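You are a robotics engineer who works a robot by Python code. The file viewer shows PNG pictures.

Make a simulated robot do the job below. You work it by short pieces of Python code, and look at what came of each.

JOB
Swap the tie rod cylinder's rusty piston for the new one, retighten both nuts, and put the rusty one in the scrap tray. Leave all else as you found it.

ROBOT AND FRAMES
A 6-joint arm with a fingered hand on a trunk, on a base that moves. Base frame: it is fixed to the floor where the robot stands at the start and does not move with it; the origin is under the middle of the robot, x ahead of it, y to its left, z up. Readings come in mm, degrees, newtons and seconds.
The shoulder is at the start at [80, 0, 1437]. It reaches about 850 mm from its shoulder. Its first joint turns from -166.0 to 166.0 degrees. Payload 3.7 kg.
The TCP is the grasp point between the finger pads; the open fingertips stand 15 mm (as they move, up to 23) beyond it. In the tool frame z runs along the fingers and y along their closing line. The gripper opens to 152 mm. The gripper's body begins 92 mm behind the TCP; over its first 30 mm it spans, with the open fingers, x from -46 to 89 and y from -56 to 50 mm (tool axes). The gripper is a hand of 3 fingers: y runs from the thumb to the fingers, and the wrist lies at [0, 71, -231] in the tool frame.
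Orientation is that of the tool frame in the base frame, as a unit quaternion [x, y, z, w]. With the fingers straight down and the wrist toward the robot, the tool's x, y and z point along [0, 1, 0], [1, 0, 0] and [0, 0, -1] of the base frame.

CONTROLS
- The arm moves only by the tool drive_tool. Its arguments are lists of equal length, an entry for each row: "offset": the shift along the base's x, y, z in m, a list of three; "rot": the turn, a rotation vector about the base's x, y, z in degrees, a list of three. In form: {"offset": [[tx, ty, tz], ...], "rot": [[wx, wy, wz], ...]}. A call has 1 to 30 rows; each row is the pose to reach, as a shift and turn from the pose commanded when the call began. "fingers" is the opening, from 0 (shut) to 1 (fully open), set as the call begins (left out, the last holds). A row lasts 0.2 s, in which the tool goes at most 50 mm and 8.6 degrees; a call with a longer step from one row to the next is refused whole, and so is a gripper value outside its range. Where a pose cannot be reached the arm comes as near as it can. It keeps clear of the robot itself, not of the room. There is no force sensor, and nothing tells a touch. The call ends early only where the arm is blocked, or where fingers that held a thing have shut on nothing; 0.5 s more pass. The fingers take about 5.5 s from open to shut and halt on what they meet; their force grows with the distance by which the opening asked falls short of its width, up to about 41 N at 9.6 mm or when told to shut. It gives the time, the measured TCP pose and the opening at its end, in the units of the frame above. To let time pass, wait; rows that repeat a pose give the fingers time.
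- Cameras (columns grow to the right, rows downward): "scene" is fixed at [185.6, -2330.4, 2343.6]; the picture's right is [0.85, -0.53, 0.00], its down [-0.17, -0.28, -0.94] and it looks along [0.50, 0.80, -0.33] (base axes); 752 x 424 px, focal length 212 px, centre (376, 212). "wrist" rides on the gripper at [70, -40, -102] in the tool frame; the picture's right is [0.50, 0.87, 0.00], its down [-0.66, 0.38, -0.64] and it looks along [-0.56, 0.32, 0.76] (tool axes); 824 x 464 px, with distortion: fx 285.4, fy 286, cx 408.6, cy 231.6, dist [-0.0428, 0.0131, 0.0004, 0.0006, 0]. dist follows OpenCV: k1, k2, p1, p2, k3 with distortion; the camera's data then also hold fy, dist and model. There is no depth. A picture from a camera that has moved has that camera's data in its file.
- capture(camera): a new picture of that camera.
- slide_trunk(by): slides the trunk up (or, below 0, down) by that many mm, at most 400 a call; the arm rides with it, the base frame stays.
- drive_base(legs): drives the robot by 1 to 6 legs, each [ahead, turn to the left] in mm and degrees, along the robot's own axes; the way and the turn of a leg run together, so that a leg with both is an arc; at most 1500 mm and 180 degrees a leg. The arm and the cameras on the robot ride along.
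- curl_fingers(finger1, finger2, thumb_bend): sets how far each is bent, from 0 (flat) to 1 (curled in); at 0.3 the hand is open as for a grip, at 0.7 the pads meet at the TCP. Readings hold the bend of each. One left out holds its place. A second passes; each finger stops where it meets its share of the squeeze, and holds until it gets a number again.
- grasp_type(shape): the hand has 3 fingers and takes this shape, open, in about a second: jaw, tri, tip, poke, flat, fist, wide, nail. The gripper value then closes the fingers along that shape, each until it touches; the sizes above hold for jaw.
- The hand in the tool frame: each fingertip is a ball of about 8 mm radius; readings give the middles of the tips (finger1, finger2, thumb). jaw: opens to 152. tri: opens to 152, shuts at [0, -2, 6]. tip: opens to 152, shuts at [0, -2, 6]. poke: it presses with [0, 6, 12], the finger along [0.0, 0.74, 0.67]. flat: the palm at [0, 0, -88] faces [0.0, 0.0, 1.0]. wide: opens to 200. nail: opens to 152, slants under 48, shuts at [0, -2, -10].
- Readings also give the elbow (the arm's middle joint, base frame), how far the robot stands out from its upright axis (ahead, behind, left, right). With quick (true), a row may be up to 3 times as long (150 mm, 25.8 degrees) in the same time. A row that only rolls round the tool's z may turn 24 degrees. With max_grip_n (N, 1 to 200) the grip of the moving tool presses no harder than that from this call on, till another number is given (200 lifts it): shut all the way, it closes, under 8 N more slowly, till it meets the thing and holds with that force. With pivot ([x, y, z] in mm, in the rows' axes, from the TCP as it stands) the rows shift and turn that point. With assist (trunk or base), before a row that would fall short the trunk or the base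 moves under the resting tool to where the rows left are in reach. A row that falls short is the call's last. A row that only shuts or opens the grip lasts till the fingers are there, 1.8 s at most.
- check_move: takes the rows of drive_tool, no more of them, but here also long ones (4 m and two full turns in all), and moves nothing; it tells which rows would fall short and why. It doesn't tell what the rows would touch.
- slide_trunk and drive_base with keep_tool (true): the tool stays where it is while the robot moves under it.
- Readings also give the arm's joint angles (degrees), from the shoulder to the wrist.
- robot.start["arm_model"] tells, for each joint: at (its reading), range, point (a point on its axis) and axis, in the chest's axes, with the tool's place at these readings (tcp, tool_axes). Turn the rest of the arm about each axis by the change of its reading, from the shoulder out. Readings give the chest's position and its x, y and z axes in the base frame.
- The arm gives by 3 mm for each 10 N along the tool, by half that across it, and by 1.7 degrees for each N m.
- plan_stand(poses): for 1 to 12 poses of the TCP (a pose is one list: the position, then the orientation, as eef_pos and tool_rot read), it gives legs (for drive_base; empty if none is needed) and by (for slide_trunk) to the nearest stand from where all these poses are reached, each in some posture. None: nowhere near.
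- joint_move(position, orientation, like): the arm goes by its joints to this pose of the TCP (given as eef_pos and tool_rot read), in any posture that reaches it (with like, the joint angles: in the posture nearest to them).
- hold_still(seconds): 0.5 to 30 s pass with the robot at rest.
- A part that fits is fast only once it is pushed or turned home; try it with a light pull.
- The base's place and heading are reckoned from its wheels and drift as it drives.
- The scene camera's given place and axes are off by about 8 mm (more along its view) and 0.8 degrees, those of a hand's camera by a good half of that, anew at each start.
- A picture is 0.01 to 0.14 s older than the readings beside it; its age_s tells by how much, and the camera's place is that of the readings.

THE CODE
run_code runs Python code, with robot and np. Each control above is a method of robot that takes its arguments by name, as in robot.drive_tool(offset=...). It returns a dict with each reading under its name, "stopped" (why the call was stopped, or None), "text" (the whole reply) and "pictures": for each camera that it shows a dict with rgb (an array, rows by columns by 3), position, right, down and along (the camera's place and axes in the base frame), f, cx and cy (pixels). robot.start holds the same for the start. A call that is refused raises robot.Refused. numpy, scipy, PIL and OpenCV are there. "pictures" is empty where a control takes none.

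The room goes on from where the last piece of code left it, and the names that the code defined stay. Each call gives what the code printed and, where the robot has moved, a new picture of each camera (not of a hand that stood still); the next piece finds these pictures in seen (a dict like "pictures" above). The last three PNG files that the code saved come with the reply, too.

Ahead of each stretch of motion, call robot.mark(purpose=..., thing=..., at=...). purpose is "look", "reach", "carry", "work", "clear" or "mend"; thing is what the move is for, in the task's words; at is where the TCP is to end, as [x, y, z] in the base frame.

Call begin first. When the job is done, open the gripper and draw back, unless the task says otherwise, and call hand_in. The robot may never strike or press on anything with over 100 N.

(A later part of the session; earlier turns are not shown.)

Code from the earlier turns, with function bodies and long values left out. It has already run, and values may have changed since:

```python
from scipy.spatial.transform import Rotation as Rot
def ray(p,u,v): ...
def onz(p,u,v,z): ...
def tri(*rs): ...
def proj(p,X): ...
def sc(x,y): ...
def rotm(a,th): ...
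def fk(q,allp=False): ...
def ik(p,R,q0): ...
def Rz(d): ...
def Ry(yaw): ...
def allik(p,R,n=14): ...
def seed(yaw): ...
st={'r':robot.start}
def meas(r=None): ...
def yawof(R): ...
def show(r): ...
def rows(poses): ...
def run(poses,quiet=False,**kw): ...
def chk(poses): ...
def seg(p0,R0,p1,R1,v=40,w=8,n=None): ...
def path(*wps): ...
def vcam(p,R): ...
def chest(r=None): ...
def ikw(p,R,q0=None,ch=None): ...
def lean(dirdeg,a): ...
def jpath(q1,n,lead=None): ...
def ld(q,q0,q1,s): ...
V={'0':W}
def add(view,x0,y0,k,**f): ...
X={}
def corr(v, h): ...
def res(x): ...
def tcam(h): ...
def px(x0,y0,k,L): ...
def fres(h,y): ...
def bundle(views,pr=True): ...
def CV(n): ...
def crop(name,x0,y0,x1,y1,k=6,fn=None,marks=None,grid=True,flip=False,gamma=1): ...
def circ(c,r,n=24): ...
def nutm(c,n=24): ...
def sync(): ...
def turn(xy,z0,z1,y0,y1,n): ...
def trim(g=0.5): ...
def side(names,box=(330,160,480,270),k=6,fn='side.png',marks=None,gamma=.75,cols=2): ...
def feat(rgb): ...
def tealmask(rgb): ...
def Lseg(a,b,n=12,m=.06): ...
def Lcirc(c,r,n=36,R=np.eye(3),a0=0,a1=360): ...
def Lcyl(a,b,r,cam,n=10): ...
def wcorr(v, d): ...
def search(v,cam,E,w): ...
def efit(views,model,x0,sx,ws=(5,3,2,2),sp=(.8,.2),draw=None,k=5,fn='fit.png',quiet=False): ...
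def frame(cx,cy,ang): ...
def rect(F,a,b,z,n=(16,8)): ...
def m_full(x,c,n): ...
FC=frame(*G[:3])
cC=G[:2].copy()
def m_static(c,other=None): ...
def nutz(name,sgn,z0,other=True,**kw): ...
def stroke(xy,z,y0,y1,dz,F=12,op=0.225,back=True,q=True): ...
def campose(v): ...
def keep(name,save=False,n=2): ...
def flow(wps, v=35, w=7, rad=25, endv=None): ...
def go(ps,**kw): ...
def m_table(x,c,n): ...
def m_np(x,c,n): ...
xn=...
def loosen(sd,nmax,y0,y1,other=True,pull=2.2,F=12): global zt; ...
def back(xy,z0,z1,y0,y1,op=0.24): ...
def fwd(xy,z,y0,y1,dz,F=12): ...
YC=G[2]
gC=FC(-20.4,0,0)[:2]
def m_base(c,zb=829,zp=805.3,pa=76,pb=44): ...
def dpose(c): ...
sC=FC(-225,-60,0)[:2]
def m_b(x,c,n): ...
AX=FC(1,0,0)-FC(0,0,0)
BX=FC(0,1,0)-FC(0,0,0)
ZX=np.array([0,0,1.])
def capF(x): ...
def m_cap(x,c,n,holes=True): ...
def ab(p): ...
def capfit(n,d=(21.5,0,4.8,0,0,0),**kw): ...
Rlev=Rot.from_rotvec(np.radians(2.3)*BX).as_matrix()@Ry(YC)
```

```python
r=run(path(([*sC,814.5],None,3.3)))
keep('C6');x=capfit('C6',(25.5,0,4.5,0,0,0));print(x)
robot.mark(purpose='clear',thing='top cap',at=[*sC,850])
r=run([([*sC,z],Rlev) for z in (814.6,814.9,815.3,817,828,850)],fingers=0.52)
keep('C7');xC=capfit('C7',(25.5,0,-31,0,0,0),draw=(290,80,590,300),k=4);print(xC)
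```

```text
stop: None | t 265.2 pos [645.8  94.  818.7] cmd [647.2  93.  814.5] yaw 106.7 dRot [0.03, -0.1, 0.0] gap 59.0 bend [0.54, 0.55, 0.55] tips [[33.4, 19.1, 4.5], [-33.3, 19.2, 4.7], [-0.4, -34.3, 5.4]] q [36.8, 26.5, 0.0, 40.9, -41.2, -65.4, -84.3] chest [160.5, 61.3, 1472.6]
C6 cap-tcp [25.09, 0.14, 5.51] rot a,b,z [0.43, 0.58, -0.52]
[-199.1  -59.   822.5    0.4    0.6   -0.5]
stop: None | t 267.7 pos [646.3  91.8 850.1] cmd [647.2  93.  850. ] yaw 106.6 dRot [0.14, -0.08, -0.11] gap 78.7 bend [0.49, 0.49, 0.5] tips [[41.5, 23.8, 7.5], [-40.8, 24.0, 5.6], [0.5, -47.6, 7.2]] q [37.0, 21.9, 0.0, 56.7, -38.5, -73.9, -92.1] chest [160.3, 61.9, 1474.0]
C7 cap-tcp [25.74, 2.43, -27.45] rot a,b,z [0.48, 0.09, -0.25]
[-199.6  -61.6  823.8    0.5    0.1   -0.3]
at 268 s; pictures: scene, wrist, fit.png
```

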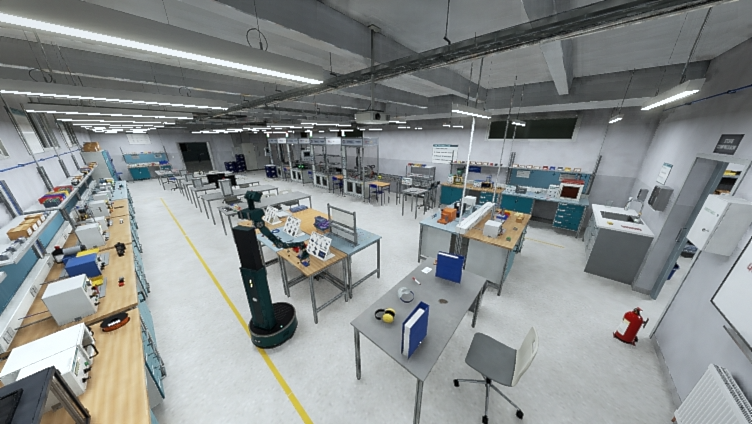

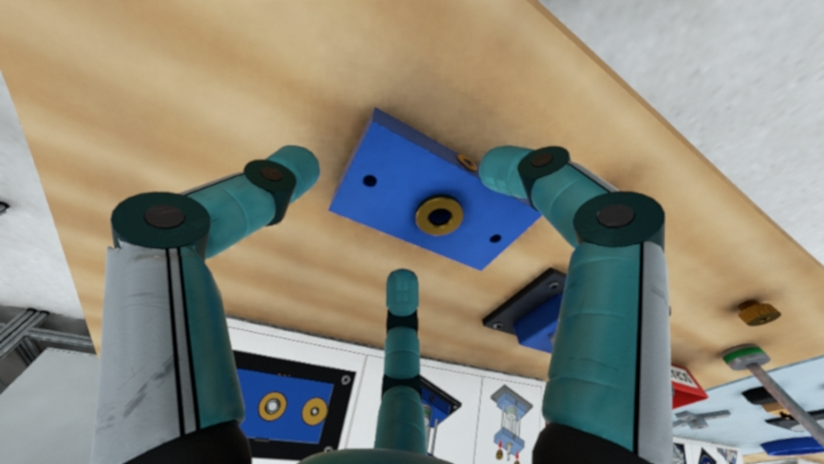

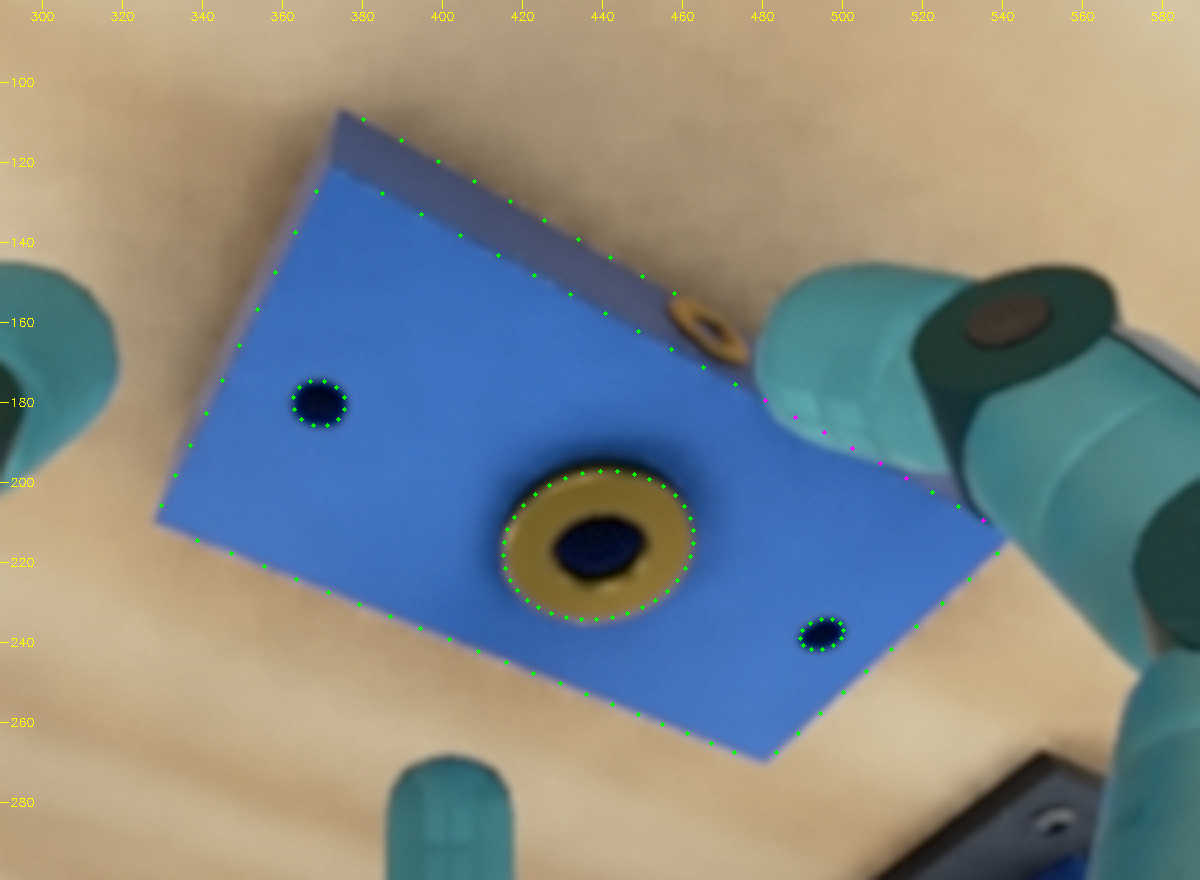

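```python
robot.mark(purpose='reach',thing='rusty piston',at=[*cC,964])
r=go(flow([([*FC(-200,-55,0)[:2],950],Ry(120)),([*FC(-110,-25,0)[:2],1012],Ry(140)),([*cC,1012],Ry(155)),([*cC,1003],None)],rad=40),fingers=0.19)
keep('P0')
def m_base(c,plate=True):
    w=ab(c['position']);E=[]
    for s_ in(-1,1):
        E+=[Lseg(FC(s_*76.4,-43.3,797.3 if s_*w[0]>76 else 804.8),FC(s_*76.4,43.3,797.3 if s_*w[0]>76 else 804.8),10),Lseg(FC(-76.4,s_*43.3,797.3 if s_*w[1]>43 else 804.8),FC(76.4,s_*43.3,797.3 if s_*w[1]>43 else 804.8),16)]
        E+=[Lcyl(FC(s_*42.1,0,880),FC(s_*42.1,0,950),3,c,8)]
    return E+rect(FC,54,28,828.3)
def m_open(x,c,n):
    ta,tb,zt_,ro,ri,ra,rb=x;w=c['position']-FC(0,0,0);th=np.degrees(np.arctan2(w[1],w[0]))
    return np.vstack(m_base(c)+[Lcirc(FC(ta,tb,zt_),ro),Lcirc(FC(ta,tb,zt_),ri),Lcyl(FC(0,0,852),FC(ra*.85,rb*.85,962),6,c,14)]+([Lcirc(FC(ra,rb,983.27),4.8,10,a0=th+100,a1=th+260)] if n!='C4' else []))
xo,co=efit(['C4','P0'],m_open,[0,0,919.7,24,20,0,0],[2,2,1,2,2,3,3],ws=(3,2,2),draw=(300,20,510,240),k=4)
dpose(co[1])
```

```text
stop: None | t 270.3 pos [ 640.   326.5 1001.3] cmd [ 640.1  325.8 1003. ] yaw 154.9 dRot [0.13, 0.22, -0.07] gap 29.5 bend [0.63, 0.63, 0.62] tips [[18.7, 11.0, 5.8], [-20.4, 11.6, 6.1], [-0.2, -23.6, 6.5]] q [7.9, 24.3, 0.0, 85.5, -33.5, -87.4, -126.0] chest [160.7, 61.7, 1474.0]
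fit [-0.07, -0.07, 918.89, 23.82, 20.01, -0.64, -0.36] +- [0.25, 0.15, 0.59, 0.1, 0.09, 0.32, 0.22] n 372 med 0.28 cam [[1.49, -0.6, -0.21, -0.05, 0.06, -0.13], [0.22, 0.77, -0.42, -0.08, -0.09, 0.01]]
true-cmd [-0.2, -0.35, -1.3] [-0.13, 0.23, -0.26]
at 270 s; pictures: scene, wrist, fit.png
```

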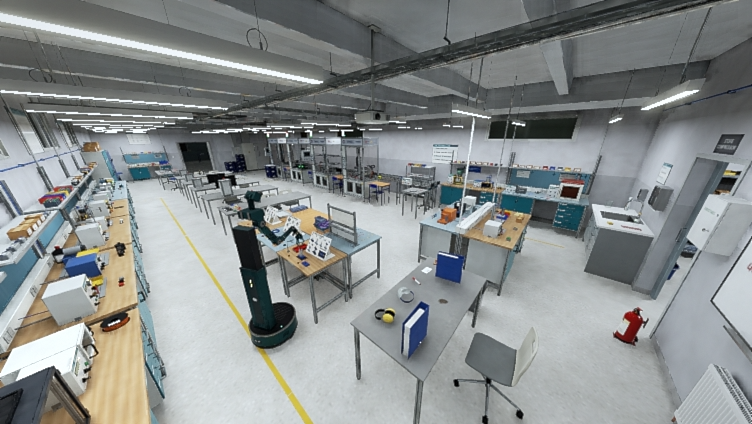

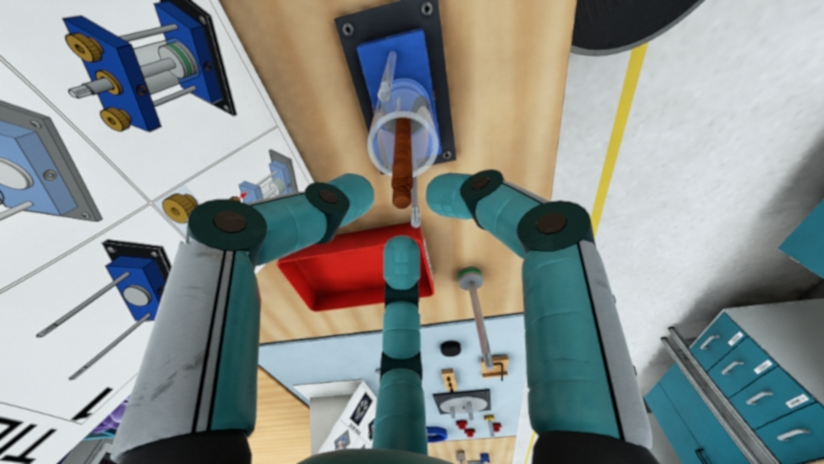

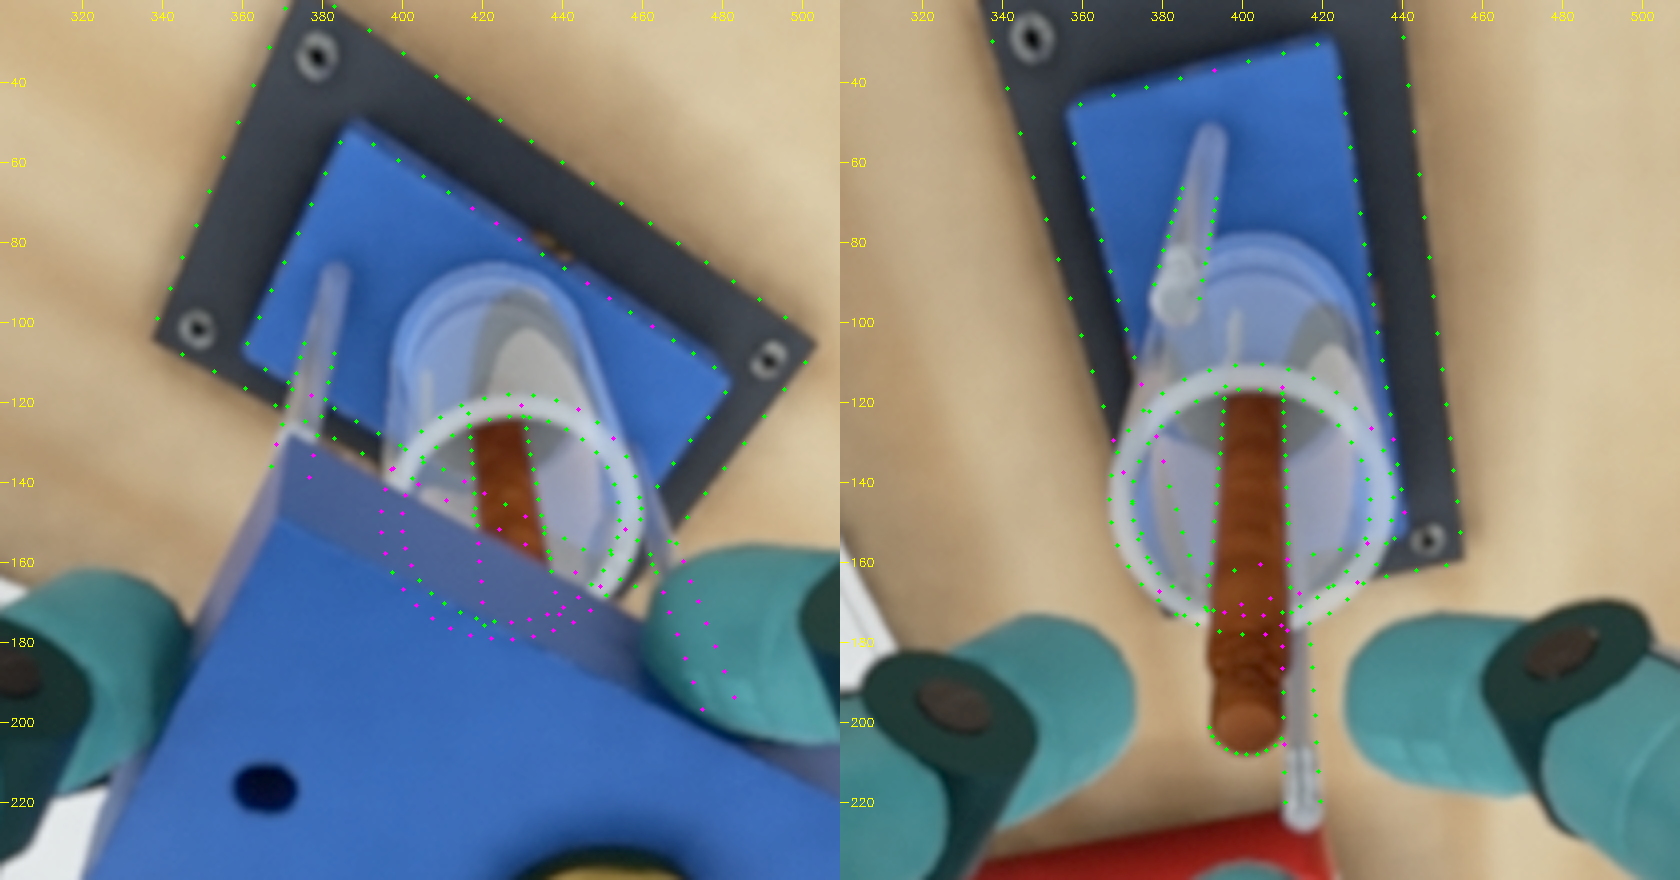

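```python
st['p']=st['p']+np.array([-.1,-.2,-.8])
gP=FC(-.4,-.2,0)[:2]
r=go(path(([*gP,977],None,14),([*gP,965.5],None,6)),fingers=0.16)
r=run([([*gP,965.5],Ry(155))],fingers=0.0,max_grip_n=15)
keep('P1')
sT=FC(213,80,0)[:2]
robot.mark(purpose='carry',thing='rusty piston',at=[*sT,932])
r=run(path(([*gP,972],None,3.5),([*gP,996],None,8)))
keep('P2')
side(['P1','P2'],box=(300,20,510,280),k=4,marks=np.vstack([circ(FC(0,0,919.3),24),circ(FC(0,0,828.3),24)]))
```

```text
stop: None | t 271.3 pos [639.7 327.  965.2] cmd [640.  325.3 965.5] yaw 154.8 dRot [0.13, 0.22, -0.16] gap 24.6 bend [0.64, 0.64, 0.63] tips [[17.6, 9.9, 6.2], [-16.9, 9.7, 6.4], [0.4, -20.2, 6.2]] q [7.9, 23.2, 0.0, 79.4, -33.9, -81.4, -121.9] chest [160.8, 62.1, 1474.0]
stop: None | t 273.4 pos [640.  327.1 965.6] cmd [640.  325.3 965.5] yaw 154.8 dRot [0.13, 0.22, -0.16] gap 7.5 bend [0.69, 0.69, 0.68] tips [[10.2, 6.0, 5.6], [-10.4, 6.1, 5.7], [0.5, -10.7, 6.4]] q [7.9, 23.1, 0.0, 79.6, -33.9, -81.4, -122.0] chest [162.1, 62.5, 1473.9]
stop: None | t 274.9 pos [640.4 326.8 997.3] cmd [640.  325.3 996. ] yaw 154.8 dRot [0.13, 0.22, -0.16] gap 7.6 bend [0.69, 0.69, 0.68] tips [[10.2, 6.0, 5.6], [-10.4, 6.1, 5.7], [0.5, -10.7, 6.4]] q [8.0, 24.0, 0.0, 84.9, -33.5, -86.5, -125.5] chest [162.1, 62.5, 1473.9]
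at 275 s; pictures: scene, wrist, side.png
```

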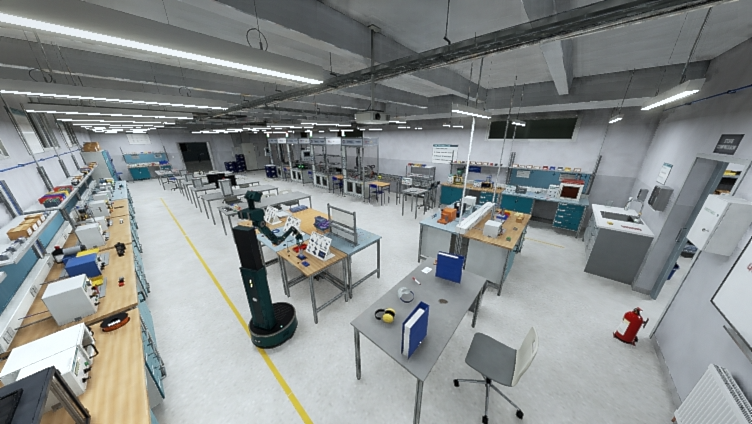

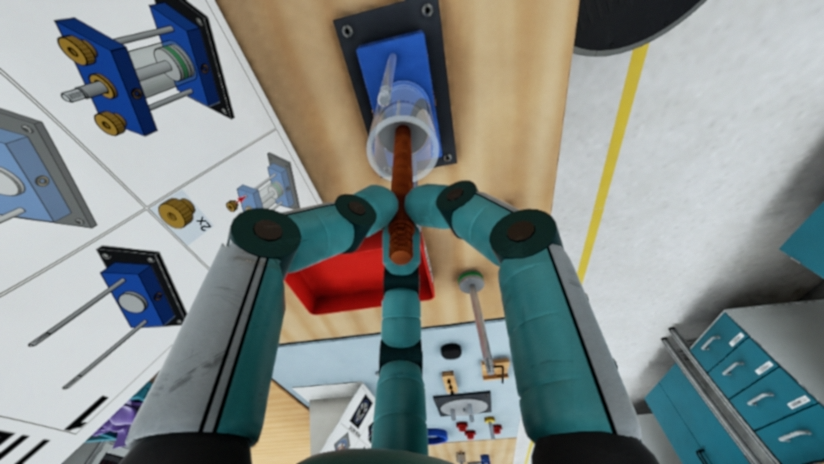

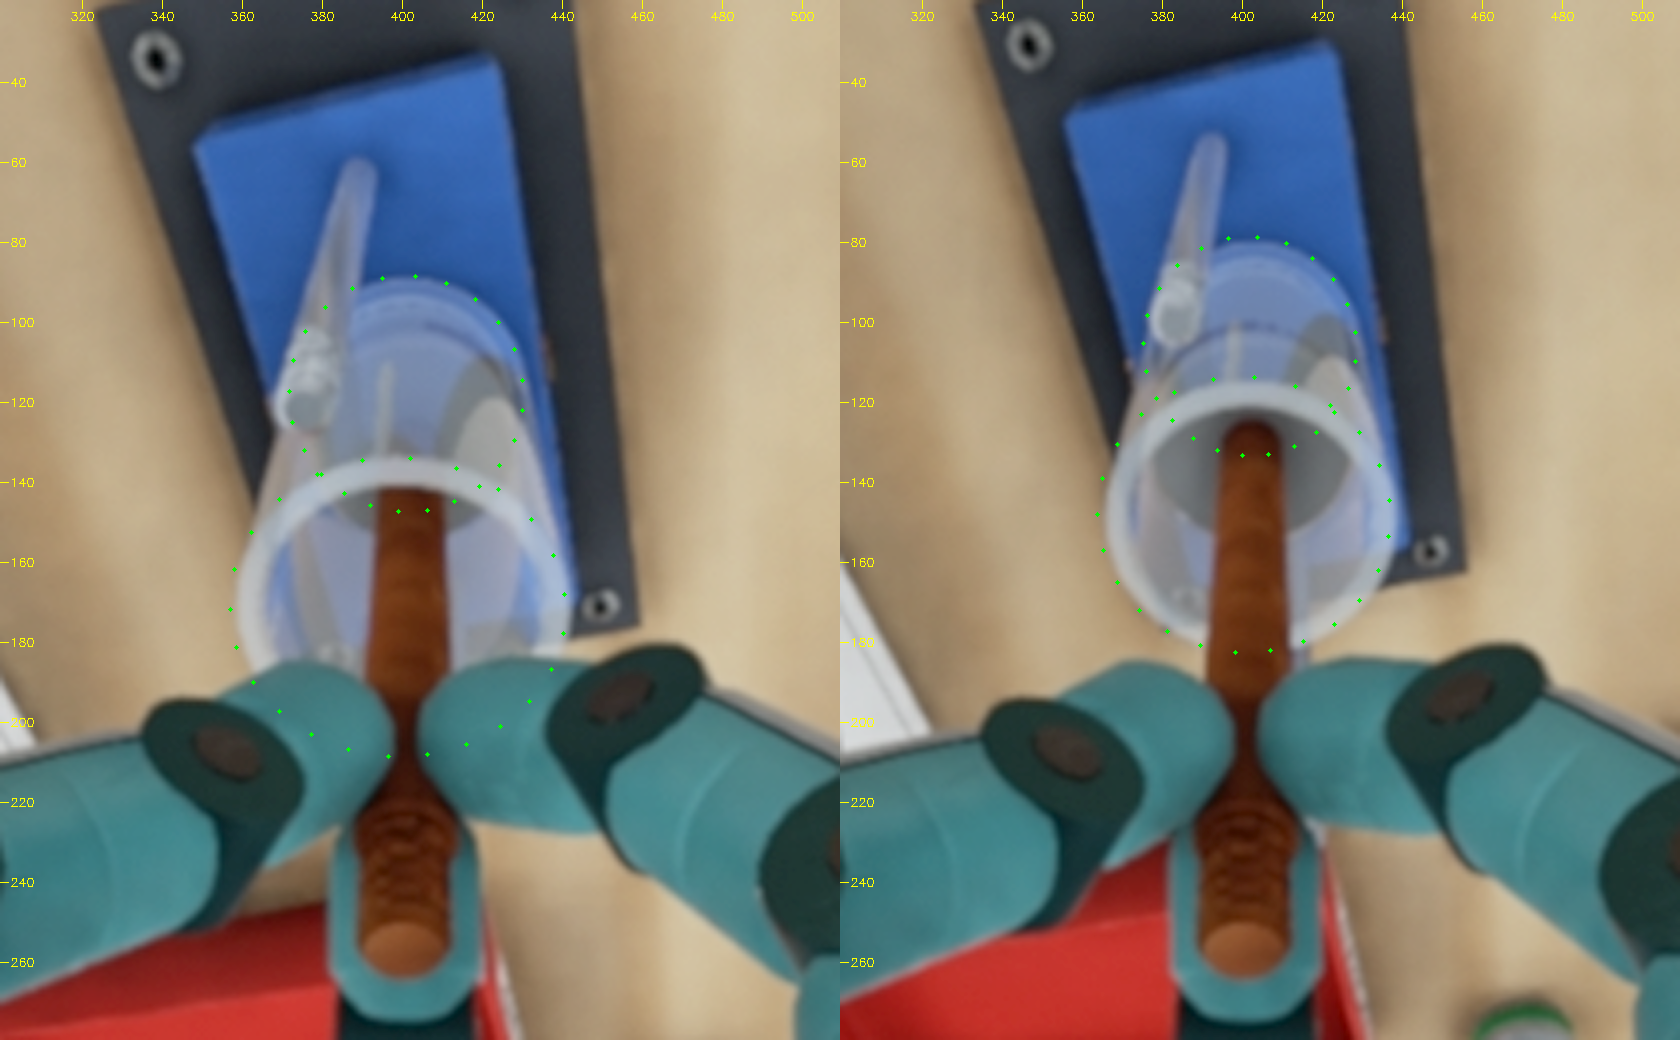

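```python
r=go(path(([*gP,1060],None,13),([*gP,1097],None,19)))
keep('P3')
for n in('tFR','tFL','tBL','tBR'): print(n,ab(X[n]))
_=crop('P3',260,0,540,280,4,marks=np.vstack([circ(FC(0,0,919.3),24),circ(FC(0,0,828.3),24)]))
_=crop('R0',560,90,824,310,4,marks=np.vstack([circ([*sT,800],20)]+[X[n] for n in('tFR','tFL','tBL','tBR')]))
c,C=chest()
for y in (175,185,195):
    print(y,ikw([*sT,1075],Ry(y)),ikw([*sT,930],Ry(y),ch=(c-[0,0,140],C)))
for y in(155,170,185): print(y,ikw([*xn[:2],929],Ry(y),ch=(c-[0,0,140],C)),ikw([*xn[:2],975],Ry(y),ch=(c-[0,0,140],C)))
```

```text
stop: None | t 277.5 pos [ 639.9  325.6 1097. ] cmd [ 640.   325.3 1097. ] yaw 154.8 dRot [0.13, 0.22, -0.16] gap 7.6 bend [0.69, 0.69, 0.68] tips [[10.2, 6.0, 5.6], [-10.4, 6.1, 5.7], [0.5, -10.7, 6.4]] q [7.9, 30.2, 0.0, 97.6, -34.4, -102.2, -136.0] chest [162.1, 62.5, 1473.9]
tFR [154.5  10.1 844.4]
tFL [271.6  17.8 836.9]
tBL [277.1 217.2 832.9]
tBR [155.7 204.7 840.5]
175 (array([  -8.6,   58.7,    0. ,   34.3,  -34.1,  -71.2, -119.5]), np.float64(7.689334579395359e-13)) (array([  -8.6,   58.9,    0. ,   32.8,  -34.4,  -70.1, -118.7]), np.float64(2.4407036738776023e-12))
185 (array([  -7.8,   55. ,    0. ,   42.4,  -29. ,  -69.3, -131.6]), np.float64(3.339005763819432e-11)) (array([  -7.8,   55. ,    0. ,   41.3,  -29.2,  -68.3, -131. ]), np.float64(1.830936977476834e-13))
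195 (array([  -6.8,   52.5,    0. ,   47.7,  -22.9,  -67.1, -143.5]), np.float64(2.5246720741930743e-13)) (array([  -6.8,   52.4,    0. ,   46.7,  -23.1,  -66.1, -143. ]), np.float64(2.78146485346801e-13))
155 (array([-23.1,  50.1,   0. ,  51.4, -40.6, -98.8, -97.4]), np.float64(2.2273788281453388e-13)) (array([ -23.1,   51.7,    0. ,   58.1,  -41.8, -105.1, -103. ]), np.float64(2.0299861194749018e-13))
170 (array([ -22.8,   45.6,    0. ,   60.6,  -38.4,  -93. , -111.9]), np.float64(4.5173588214371715e-13)) (array([ -22.8,   47.8,    0. ,   66.4,  -39. ,  -99.2, -116.8]), np.float64(2.075950709206938e-13))
185 (array([ -22. ,   42. ,    0. ,   67.9,  -33.5,  -87.1, -126.1]), np.float64(1.6795759414106902e-13)) (array([ -22. ,   44.5,    0. ,   73.1,  -33.5,  -93.6, -130.4]), np.float64(1.8645582796941455e-13))
at 278 s; pictures: scene, wrist, c_P3.png, c_R0.png
```

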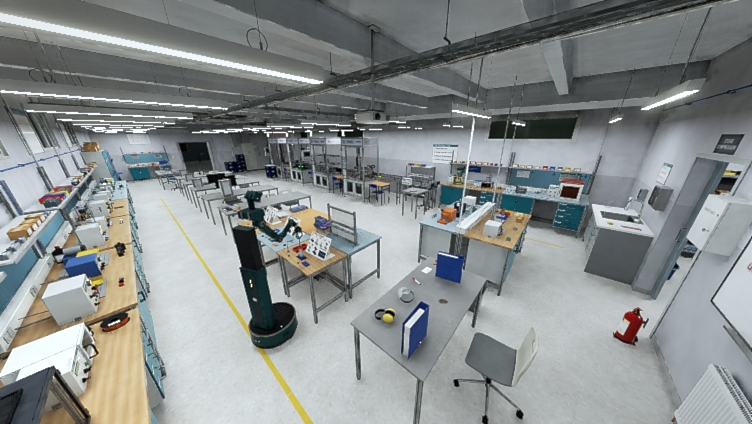

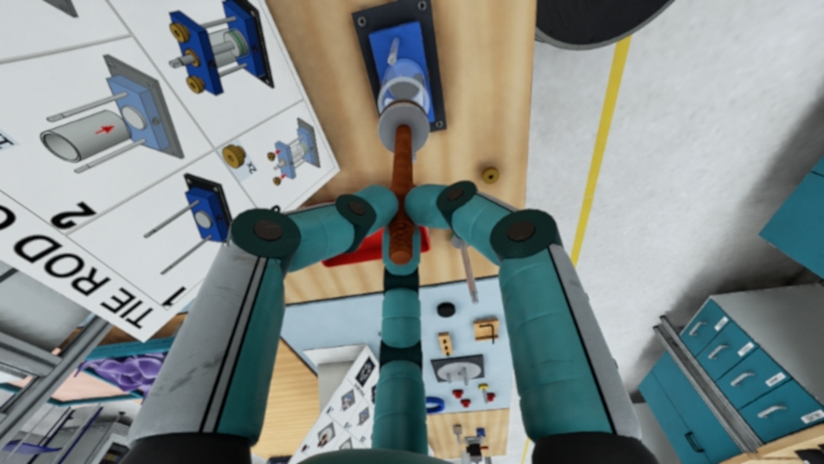

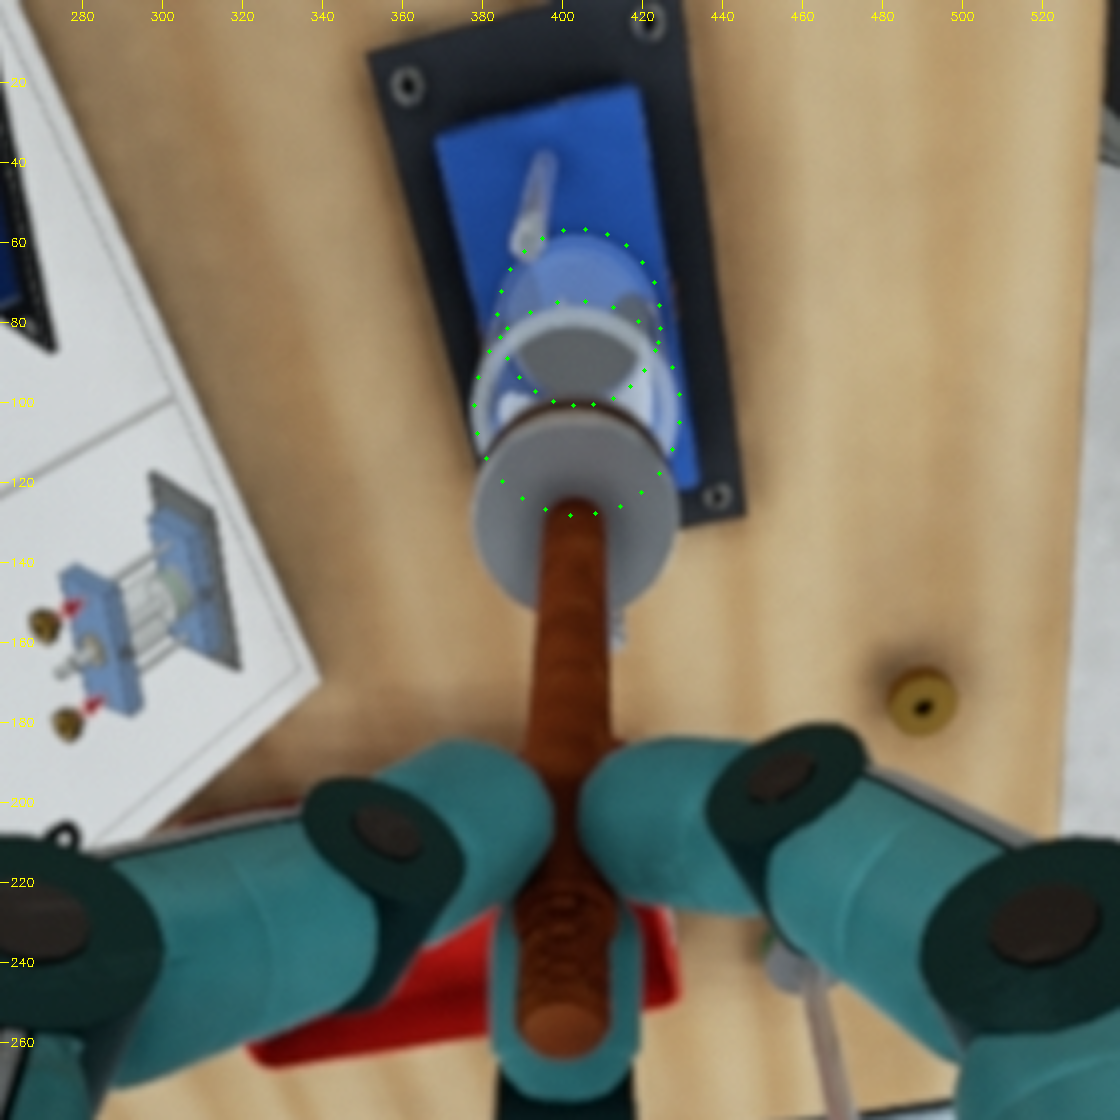

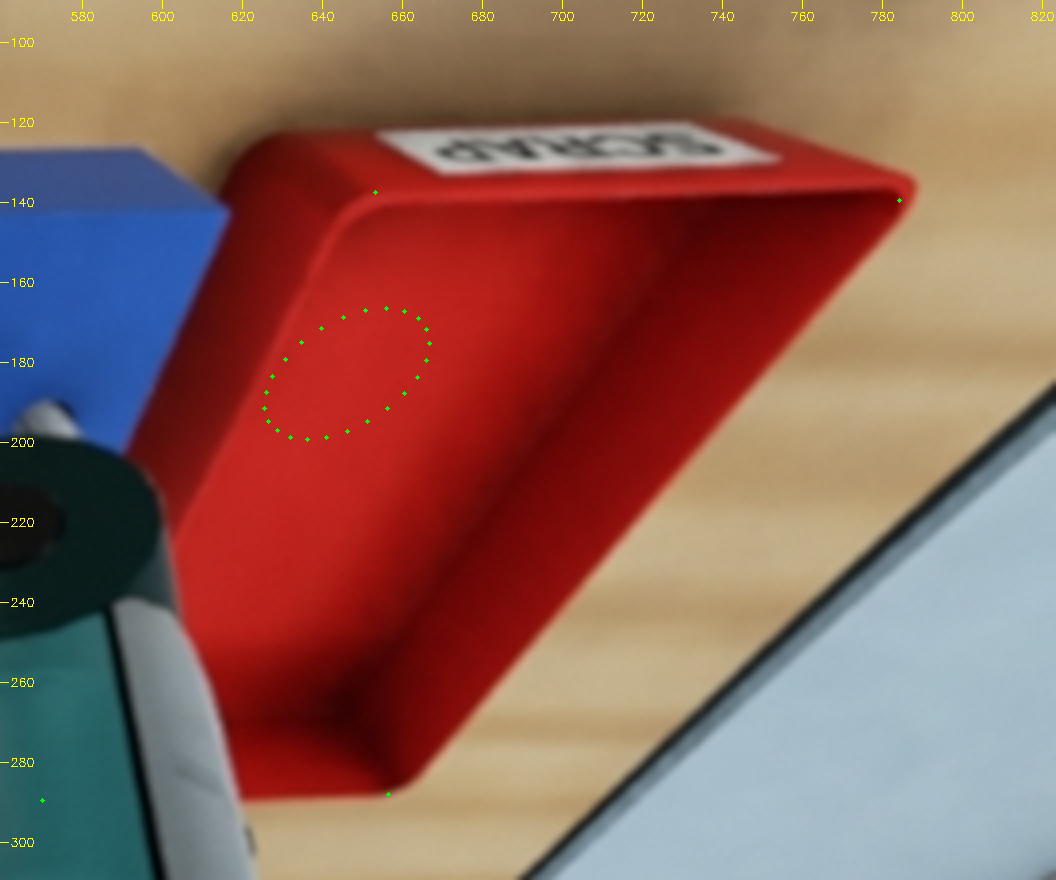

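```python
r=go(flow([([*FC(80,25,0)[:2],1100],Ry(168)),([*sT,1088],Ry(187))],v=32))
if not r['stopped']:
    r=robot.slide_trunk(by=-140);st['r']=r;st['p']=st['p']+[0,0,-140];show(r)
keep('P4')
side(['P3','P4'],box=(260,0,540,280),k=3,marks=circ([*sT,800],20))
```

```text
stop: None | t 280.0 pos [ 654.6  552.8 1088.3] cmd [ 655.6  552.8 1088. ] yaw -172.8 dRot [-0.01, 0.16, 0.22] gap 7.7 bend [0.69, 0.69, 0.68] tips [[10.2, 6.0, 5.6], [-10.4, 6.1, 5.7], [0.5, -10.7, 6.4]] q [-7.5, 55.0, 0.0, 45.4, -27.1, -70.9, -135.5] chest [162.0, 62.6, 1473.9]
stop: None | t 282.3 pos [655.3 553.1 949.5] cmd [655.6 552.8 948. ] yaw -172.8 dRot [0.07, 0.25, 0.22] gap 7.7 bend [0.69, 0.69, 0.68] tips [[10.2, 6.0, 5.6], [-10.4, 6.1, 5.7], [0.5, -10.7, 6.4]] q [-7.5, 55.1, 0.0, 45.5, -27.1, -71.0, -135.5] chest [160.7, 61.4, 1332.7]
at 282 s; pictures: scene, wrist, side.png
```

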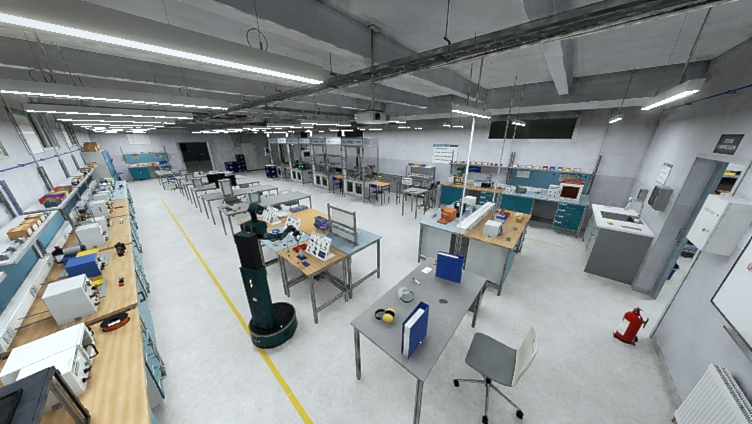

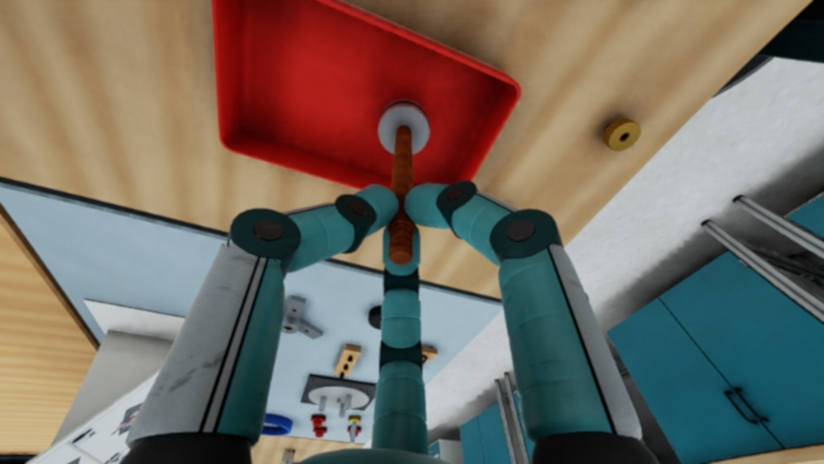

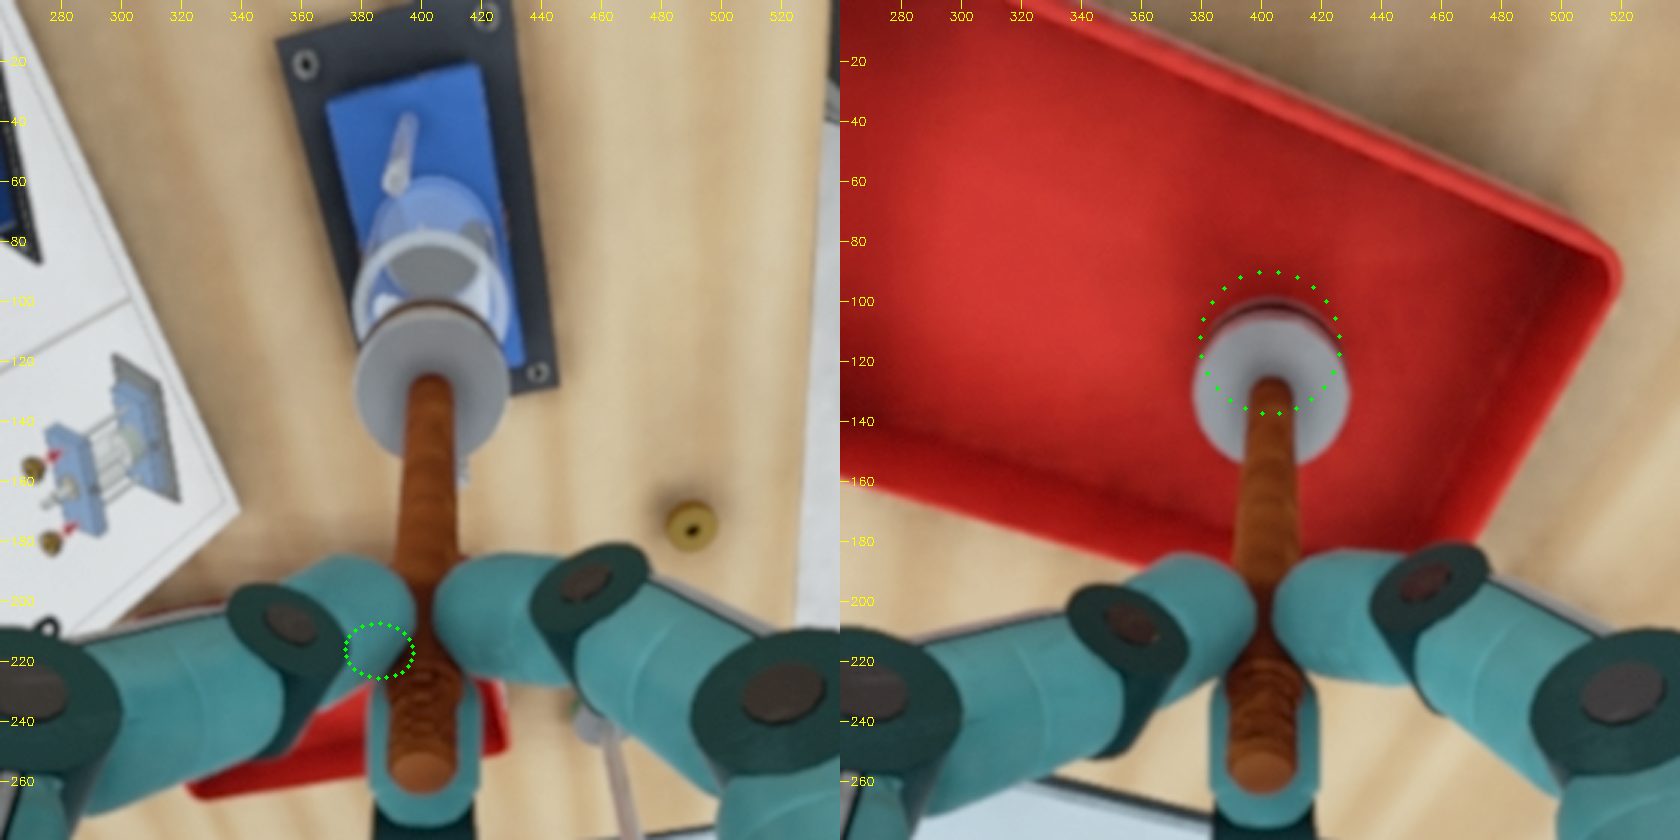

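```python
r=go(path(([*sT,938],None,10),([*sT,931],None,3.5)))
keep('P5')
robot.mark(purpose='clear',thing='rusty piston',at=[*sT,980])
r=run([([*sT,z],Ry(187)) for z in (931.1,931.3,931.6,934,946,963,980)],fingers=0.2)
keep('P6')
side(['P4','P5','P6'],box=(300,60,500,280),k=3,marks=circ([*sT,800],20),cols=3)
```

```text
stop: None | t 283.4 pos [655.9 553.2 932.1] cmd [655.6 552.8 931. ] yaw -172.8 dRot [0.08, 0.09, 0.22] gap 8.0 bend [0.69, 0.69, 0.68] tips [[10.2, 6.0, 5.6], [-10.4, 6.1, 5.7], [0.5, -10.7, 6.4]] q [-7.6, 55.3, 0.0, 41.6, -27.8, -67.7, -133.6] chest [160.5, 61.2, 1332.7]
stop: None | t 286.3 pos [654.2 554.1 980.2] cmd [655.6 552.8 980. ] yaw -172.8 dRot [0.08, 0.09, 0.22] gap 31.2 bend [0.62, 0.62, 0.62] tips [[19.5, 12.1, 6.1], [-20.4, 12.0, 5.6], [0.2, -22.6, 6.0]] q [-7.6, 55.8, 0.0, 50.9, -26.3, -76.5, -138.3] chest [160.4, 61.2, 1332.7]
at 286 s; pictures: scene, wrist, side.png
```

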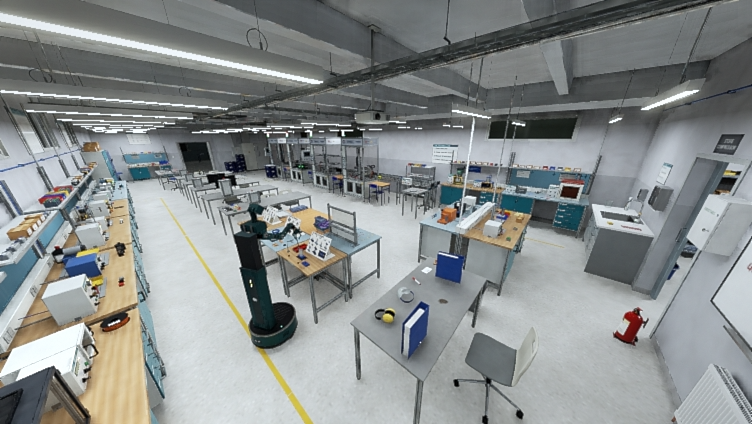

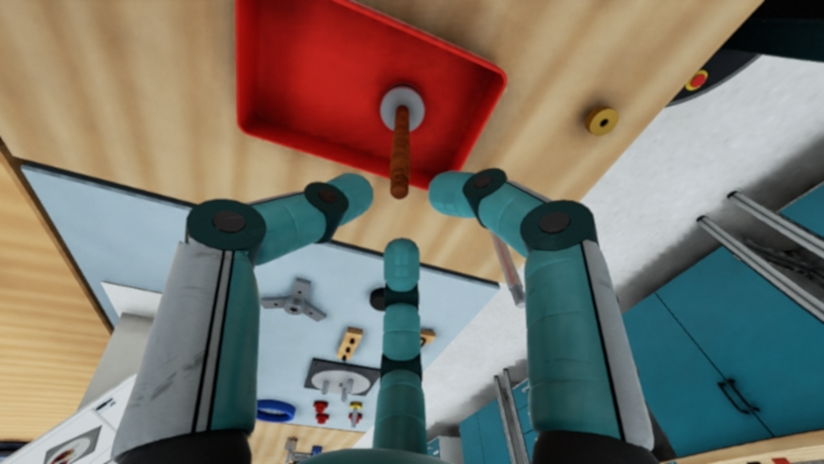

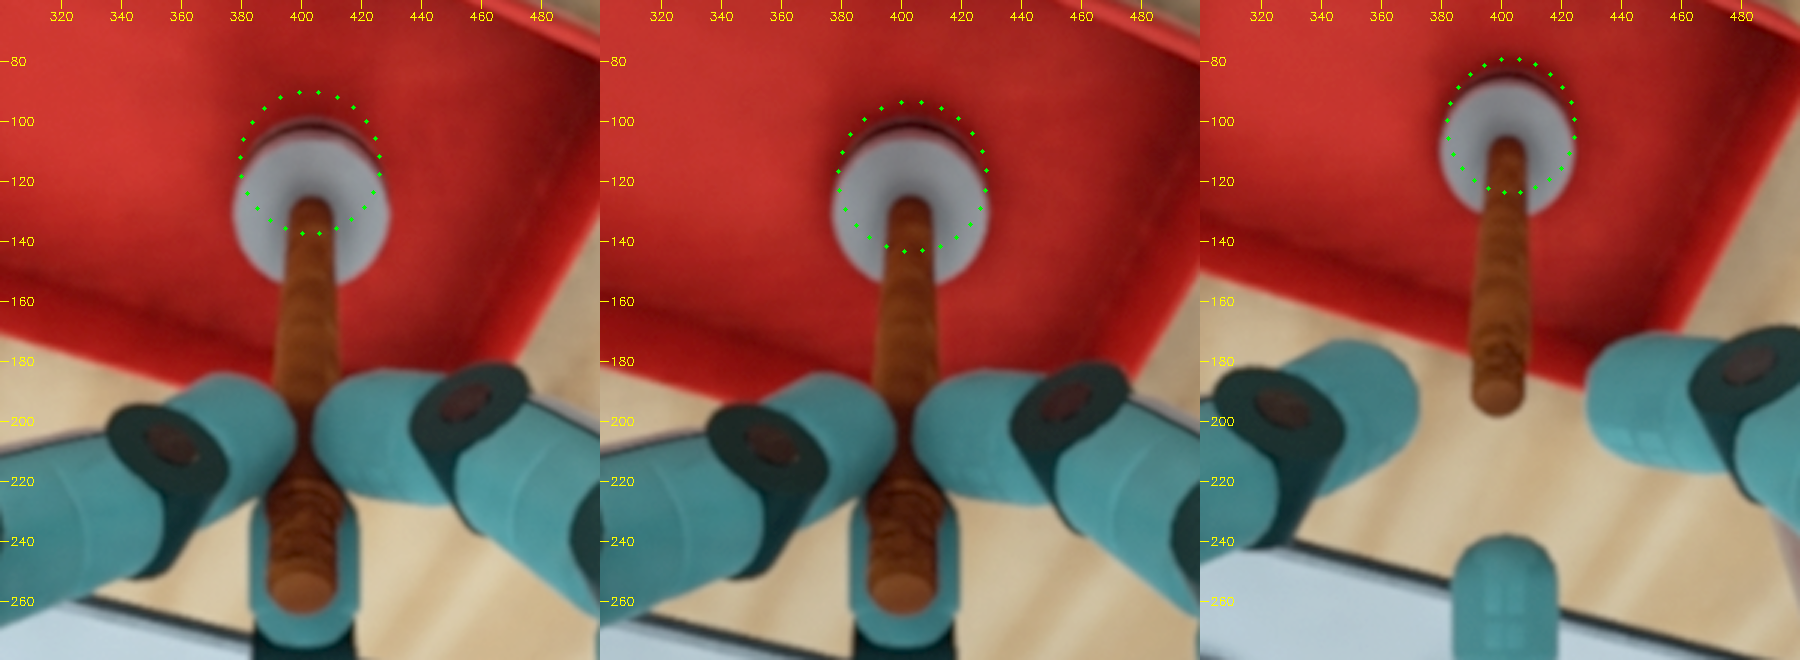

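```python
pN=xn[:2].copy()
robot.mark(purpose='reach',thing='new piston',at=[*pN,929.5])
r=go(flow([([*pN,978],Ry(172)),([*pN,950],None)],rad=12))
keep('N0')
def m_pis(x,c,n):
    # x: top centre (3), head's offset from under the top (2)
    T=np.array(x[:3]);Bt=T+[x[3],x[4],-150];u=(T-Bt)/150;R=Rot.align_vectors([u],[ZX])[0].as_matrix()
    w=c['position']-T;th=np.degrees(np.arctan2(w[1],w[0]))
    return np.vstack([Lcirc(T,4.8,12,R,th+95,th+275),Lcyl(Bt+22*u,Bt+128*u,5.9,c,16),Lcirc(Bt+19*u,RH,14,R,th+60,th+150),Lcirc(Bt+19*u,RH,14,R,th+215,th+305)])
RH=19.3
x,_=efit(['N0'],m_pis,[*pN,947.3,0,0],[3,3,.7,.01,.01],sp=(.01,.15),ws=(4,3,2,2),draw=(340,70,470,280))
print(x[:3]-V['N0']['pose'][0],V['N0']['pose'][0]-st['p'])
```

```text
stop: None | t 288.2 pos [516.4 584.8 951. ] cmd [516.3 582.7 950. ] yaw 172.1 dRot [0.1, 0.24, 0.13] gap 31.2 bend [0.62, 0.62, 0.62] tips [[19.5, 12.1, 6.1], [-20.4, 12.0, 5.6], [0.2, -22.6, 6.0]] q [-22.6, 46.3, 0.0, 64.1, -37.7, -95.0, -116.2] chest [160.4, 61.2, 1332.7]
fit [514.72, 581.58, 948.12, 0.0, -0.0] +- [0.2, 0.43, 0.53, 0.01, 0.01] n 70 med 0.43 cam [[0.0, 0.0, -0.0, 0.17, 0.11, -0.0]]
[ 0.   0.1 -2.4] [-1.6 -1.2  0.5]
at 288 s; pictures: scene, wrist, fit.png
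```

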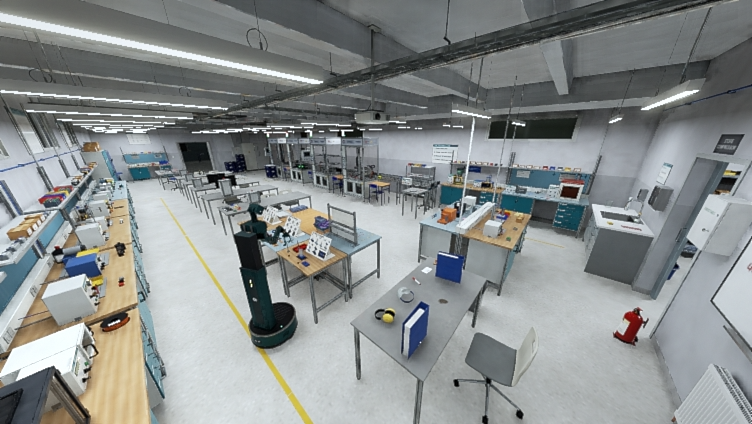

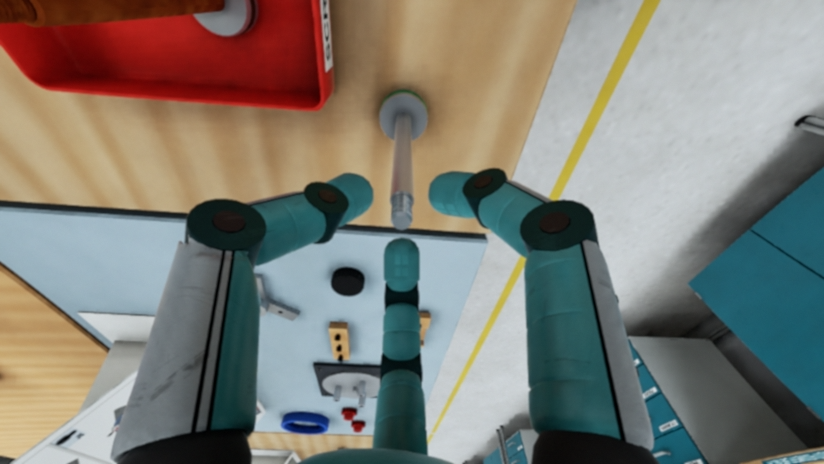

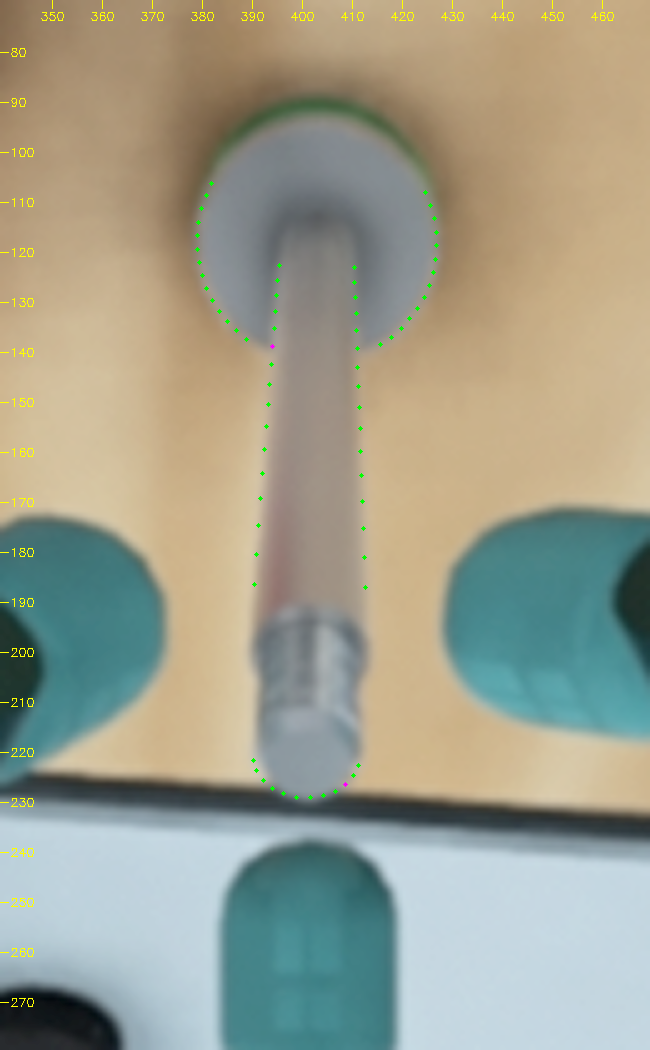

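```python
r=go(path(([*pN,929.6],None,10.5)),fingers=0.15)
r=run([([*pN,929.6],Ry(172))],fingers=0.0,max_grip_n=15)
keep('N1')
robot.mark(purpose='carry',thing='new piston',at=[*cC,965])
r=robot.slide_trunk(by=140);st['r']=r;st['p']=st['p']+[0,0,140];show(r)
keep('N2')
if not r['stopped'] and r['finger_gap']>4:
    r=go(flow([([*FC(110,-20,0)[:2],1100],Ry(160)),([*cC,1100],Ry(155)),([*cC,1060],None)],v=32,rad=14,endv=6))
    keep('N3')
side(['N1','N2','N3'],box=(320,20,480,280),k=4,cols=3)
```

```text
stop: None | t 289.0 pos [516.6 583.4 929.1] cmd [516.3 582.7 929.6] yaw 172.1 dRot [0.02, 0.32, 0.13] gap 23.7 bend [0.66, 0.65, 0.64] tips [[13.7, 8.1, 5.5], [-14.6, 7.8, 5.9], [-0.4, -18.4, 4.8]] q [-22.5, 45.5, 0.0, 61.4, -37.5, -92.2, -114.2] chest [160.5, 61.4, 1332.7]
stop: None | t 290.2 pos [517.  583.3 931. ] cmd [516.3 582.7 929.6] yaw 172.1 dRot [0.02, 0.32, 0.13] gap 8.1 bend [0.68, 0.69, 0.68] tips [[11.6, 6.1, 6.2], [-9.0, 5.1, 5.6], [0.4, -11.7, 6.4]] q [-22.5, 45.4, 0.0, 61.4, -37.5, -92.1, -114.1] chest [160.7, 61.6, 1332.7]
stop: None | t 292.4 pos [ 514.7  583.6 1068.7] cmd [ 516.3  582.7 1069.6] yaw 172.1 dRot [0.02, 0.32, 0.13] gap 8.1 bend [0.68, 0.69, 0.68] tips [[9.8, 5.3, 6.7], [-9.0, 5.1, 5.6], [-0.8, -10.3, 5.6]] q [-22.6, 45.5, 0.0, 61.3, -37.5, -92.1, -114.0] chest [161.6, 61.9, 1473.1]
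stop: None | t 295.4 pos [ 639.3  325.6 1060.6] cmd [ 640.1  325.8 1060. ] yaw 155.5 dRot [0.04, 0.16, 0.5] gap 8.1 bend [0.68, 0.69, 0.68] tips [[9.8, 5.3, 6.7], [-8.9, 4.9, 5.0], [-0.8, -10.3, 5.6]] q [8.0, 27.1, 0.0, 94.3, -33.4, -96.7, -132.7] chest [161.8, 61.4, 1473.1]
at 295 s; pictures: scene, wrist, side.png
```

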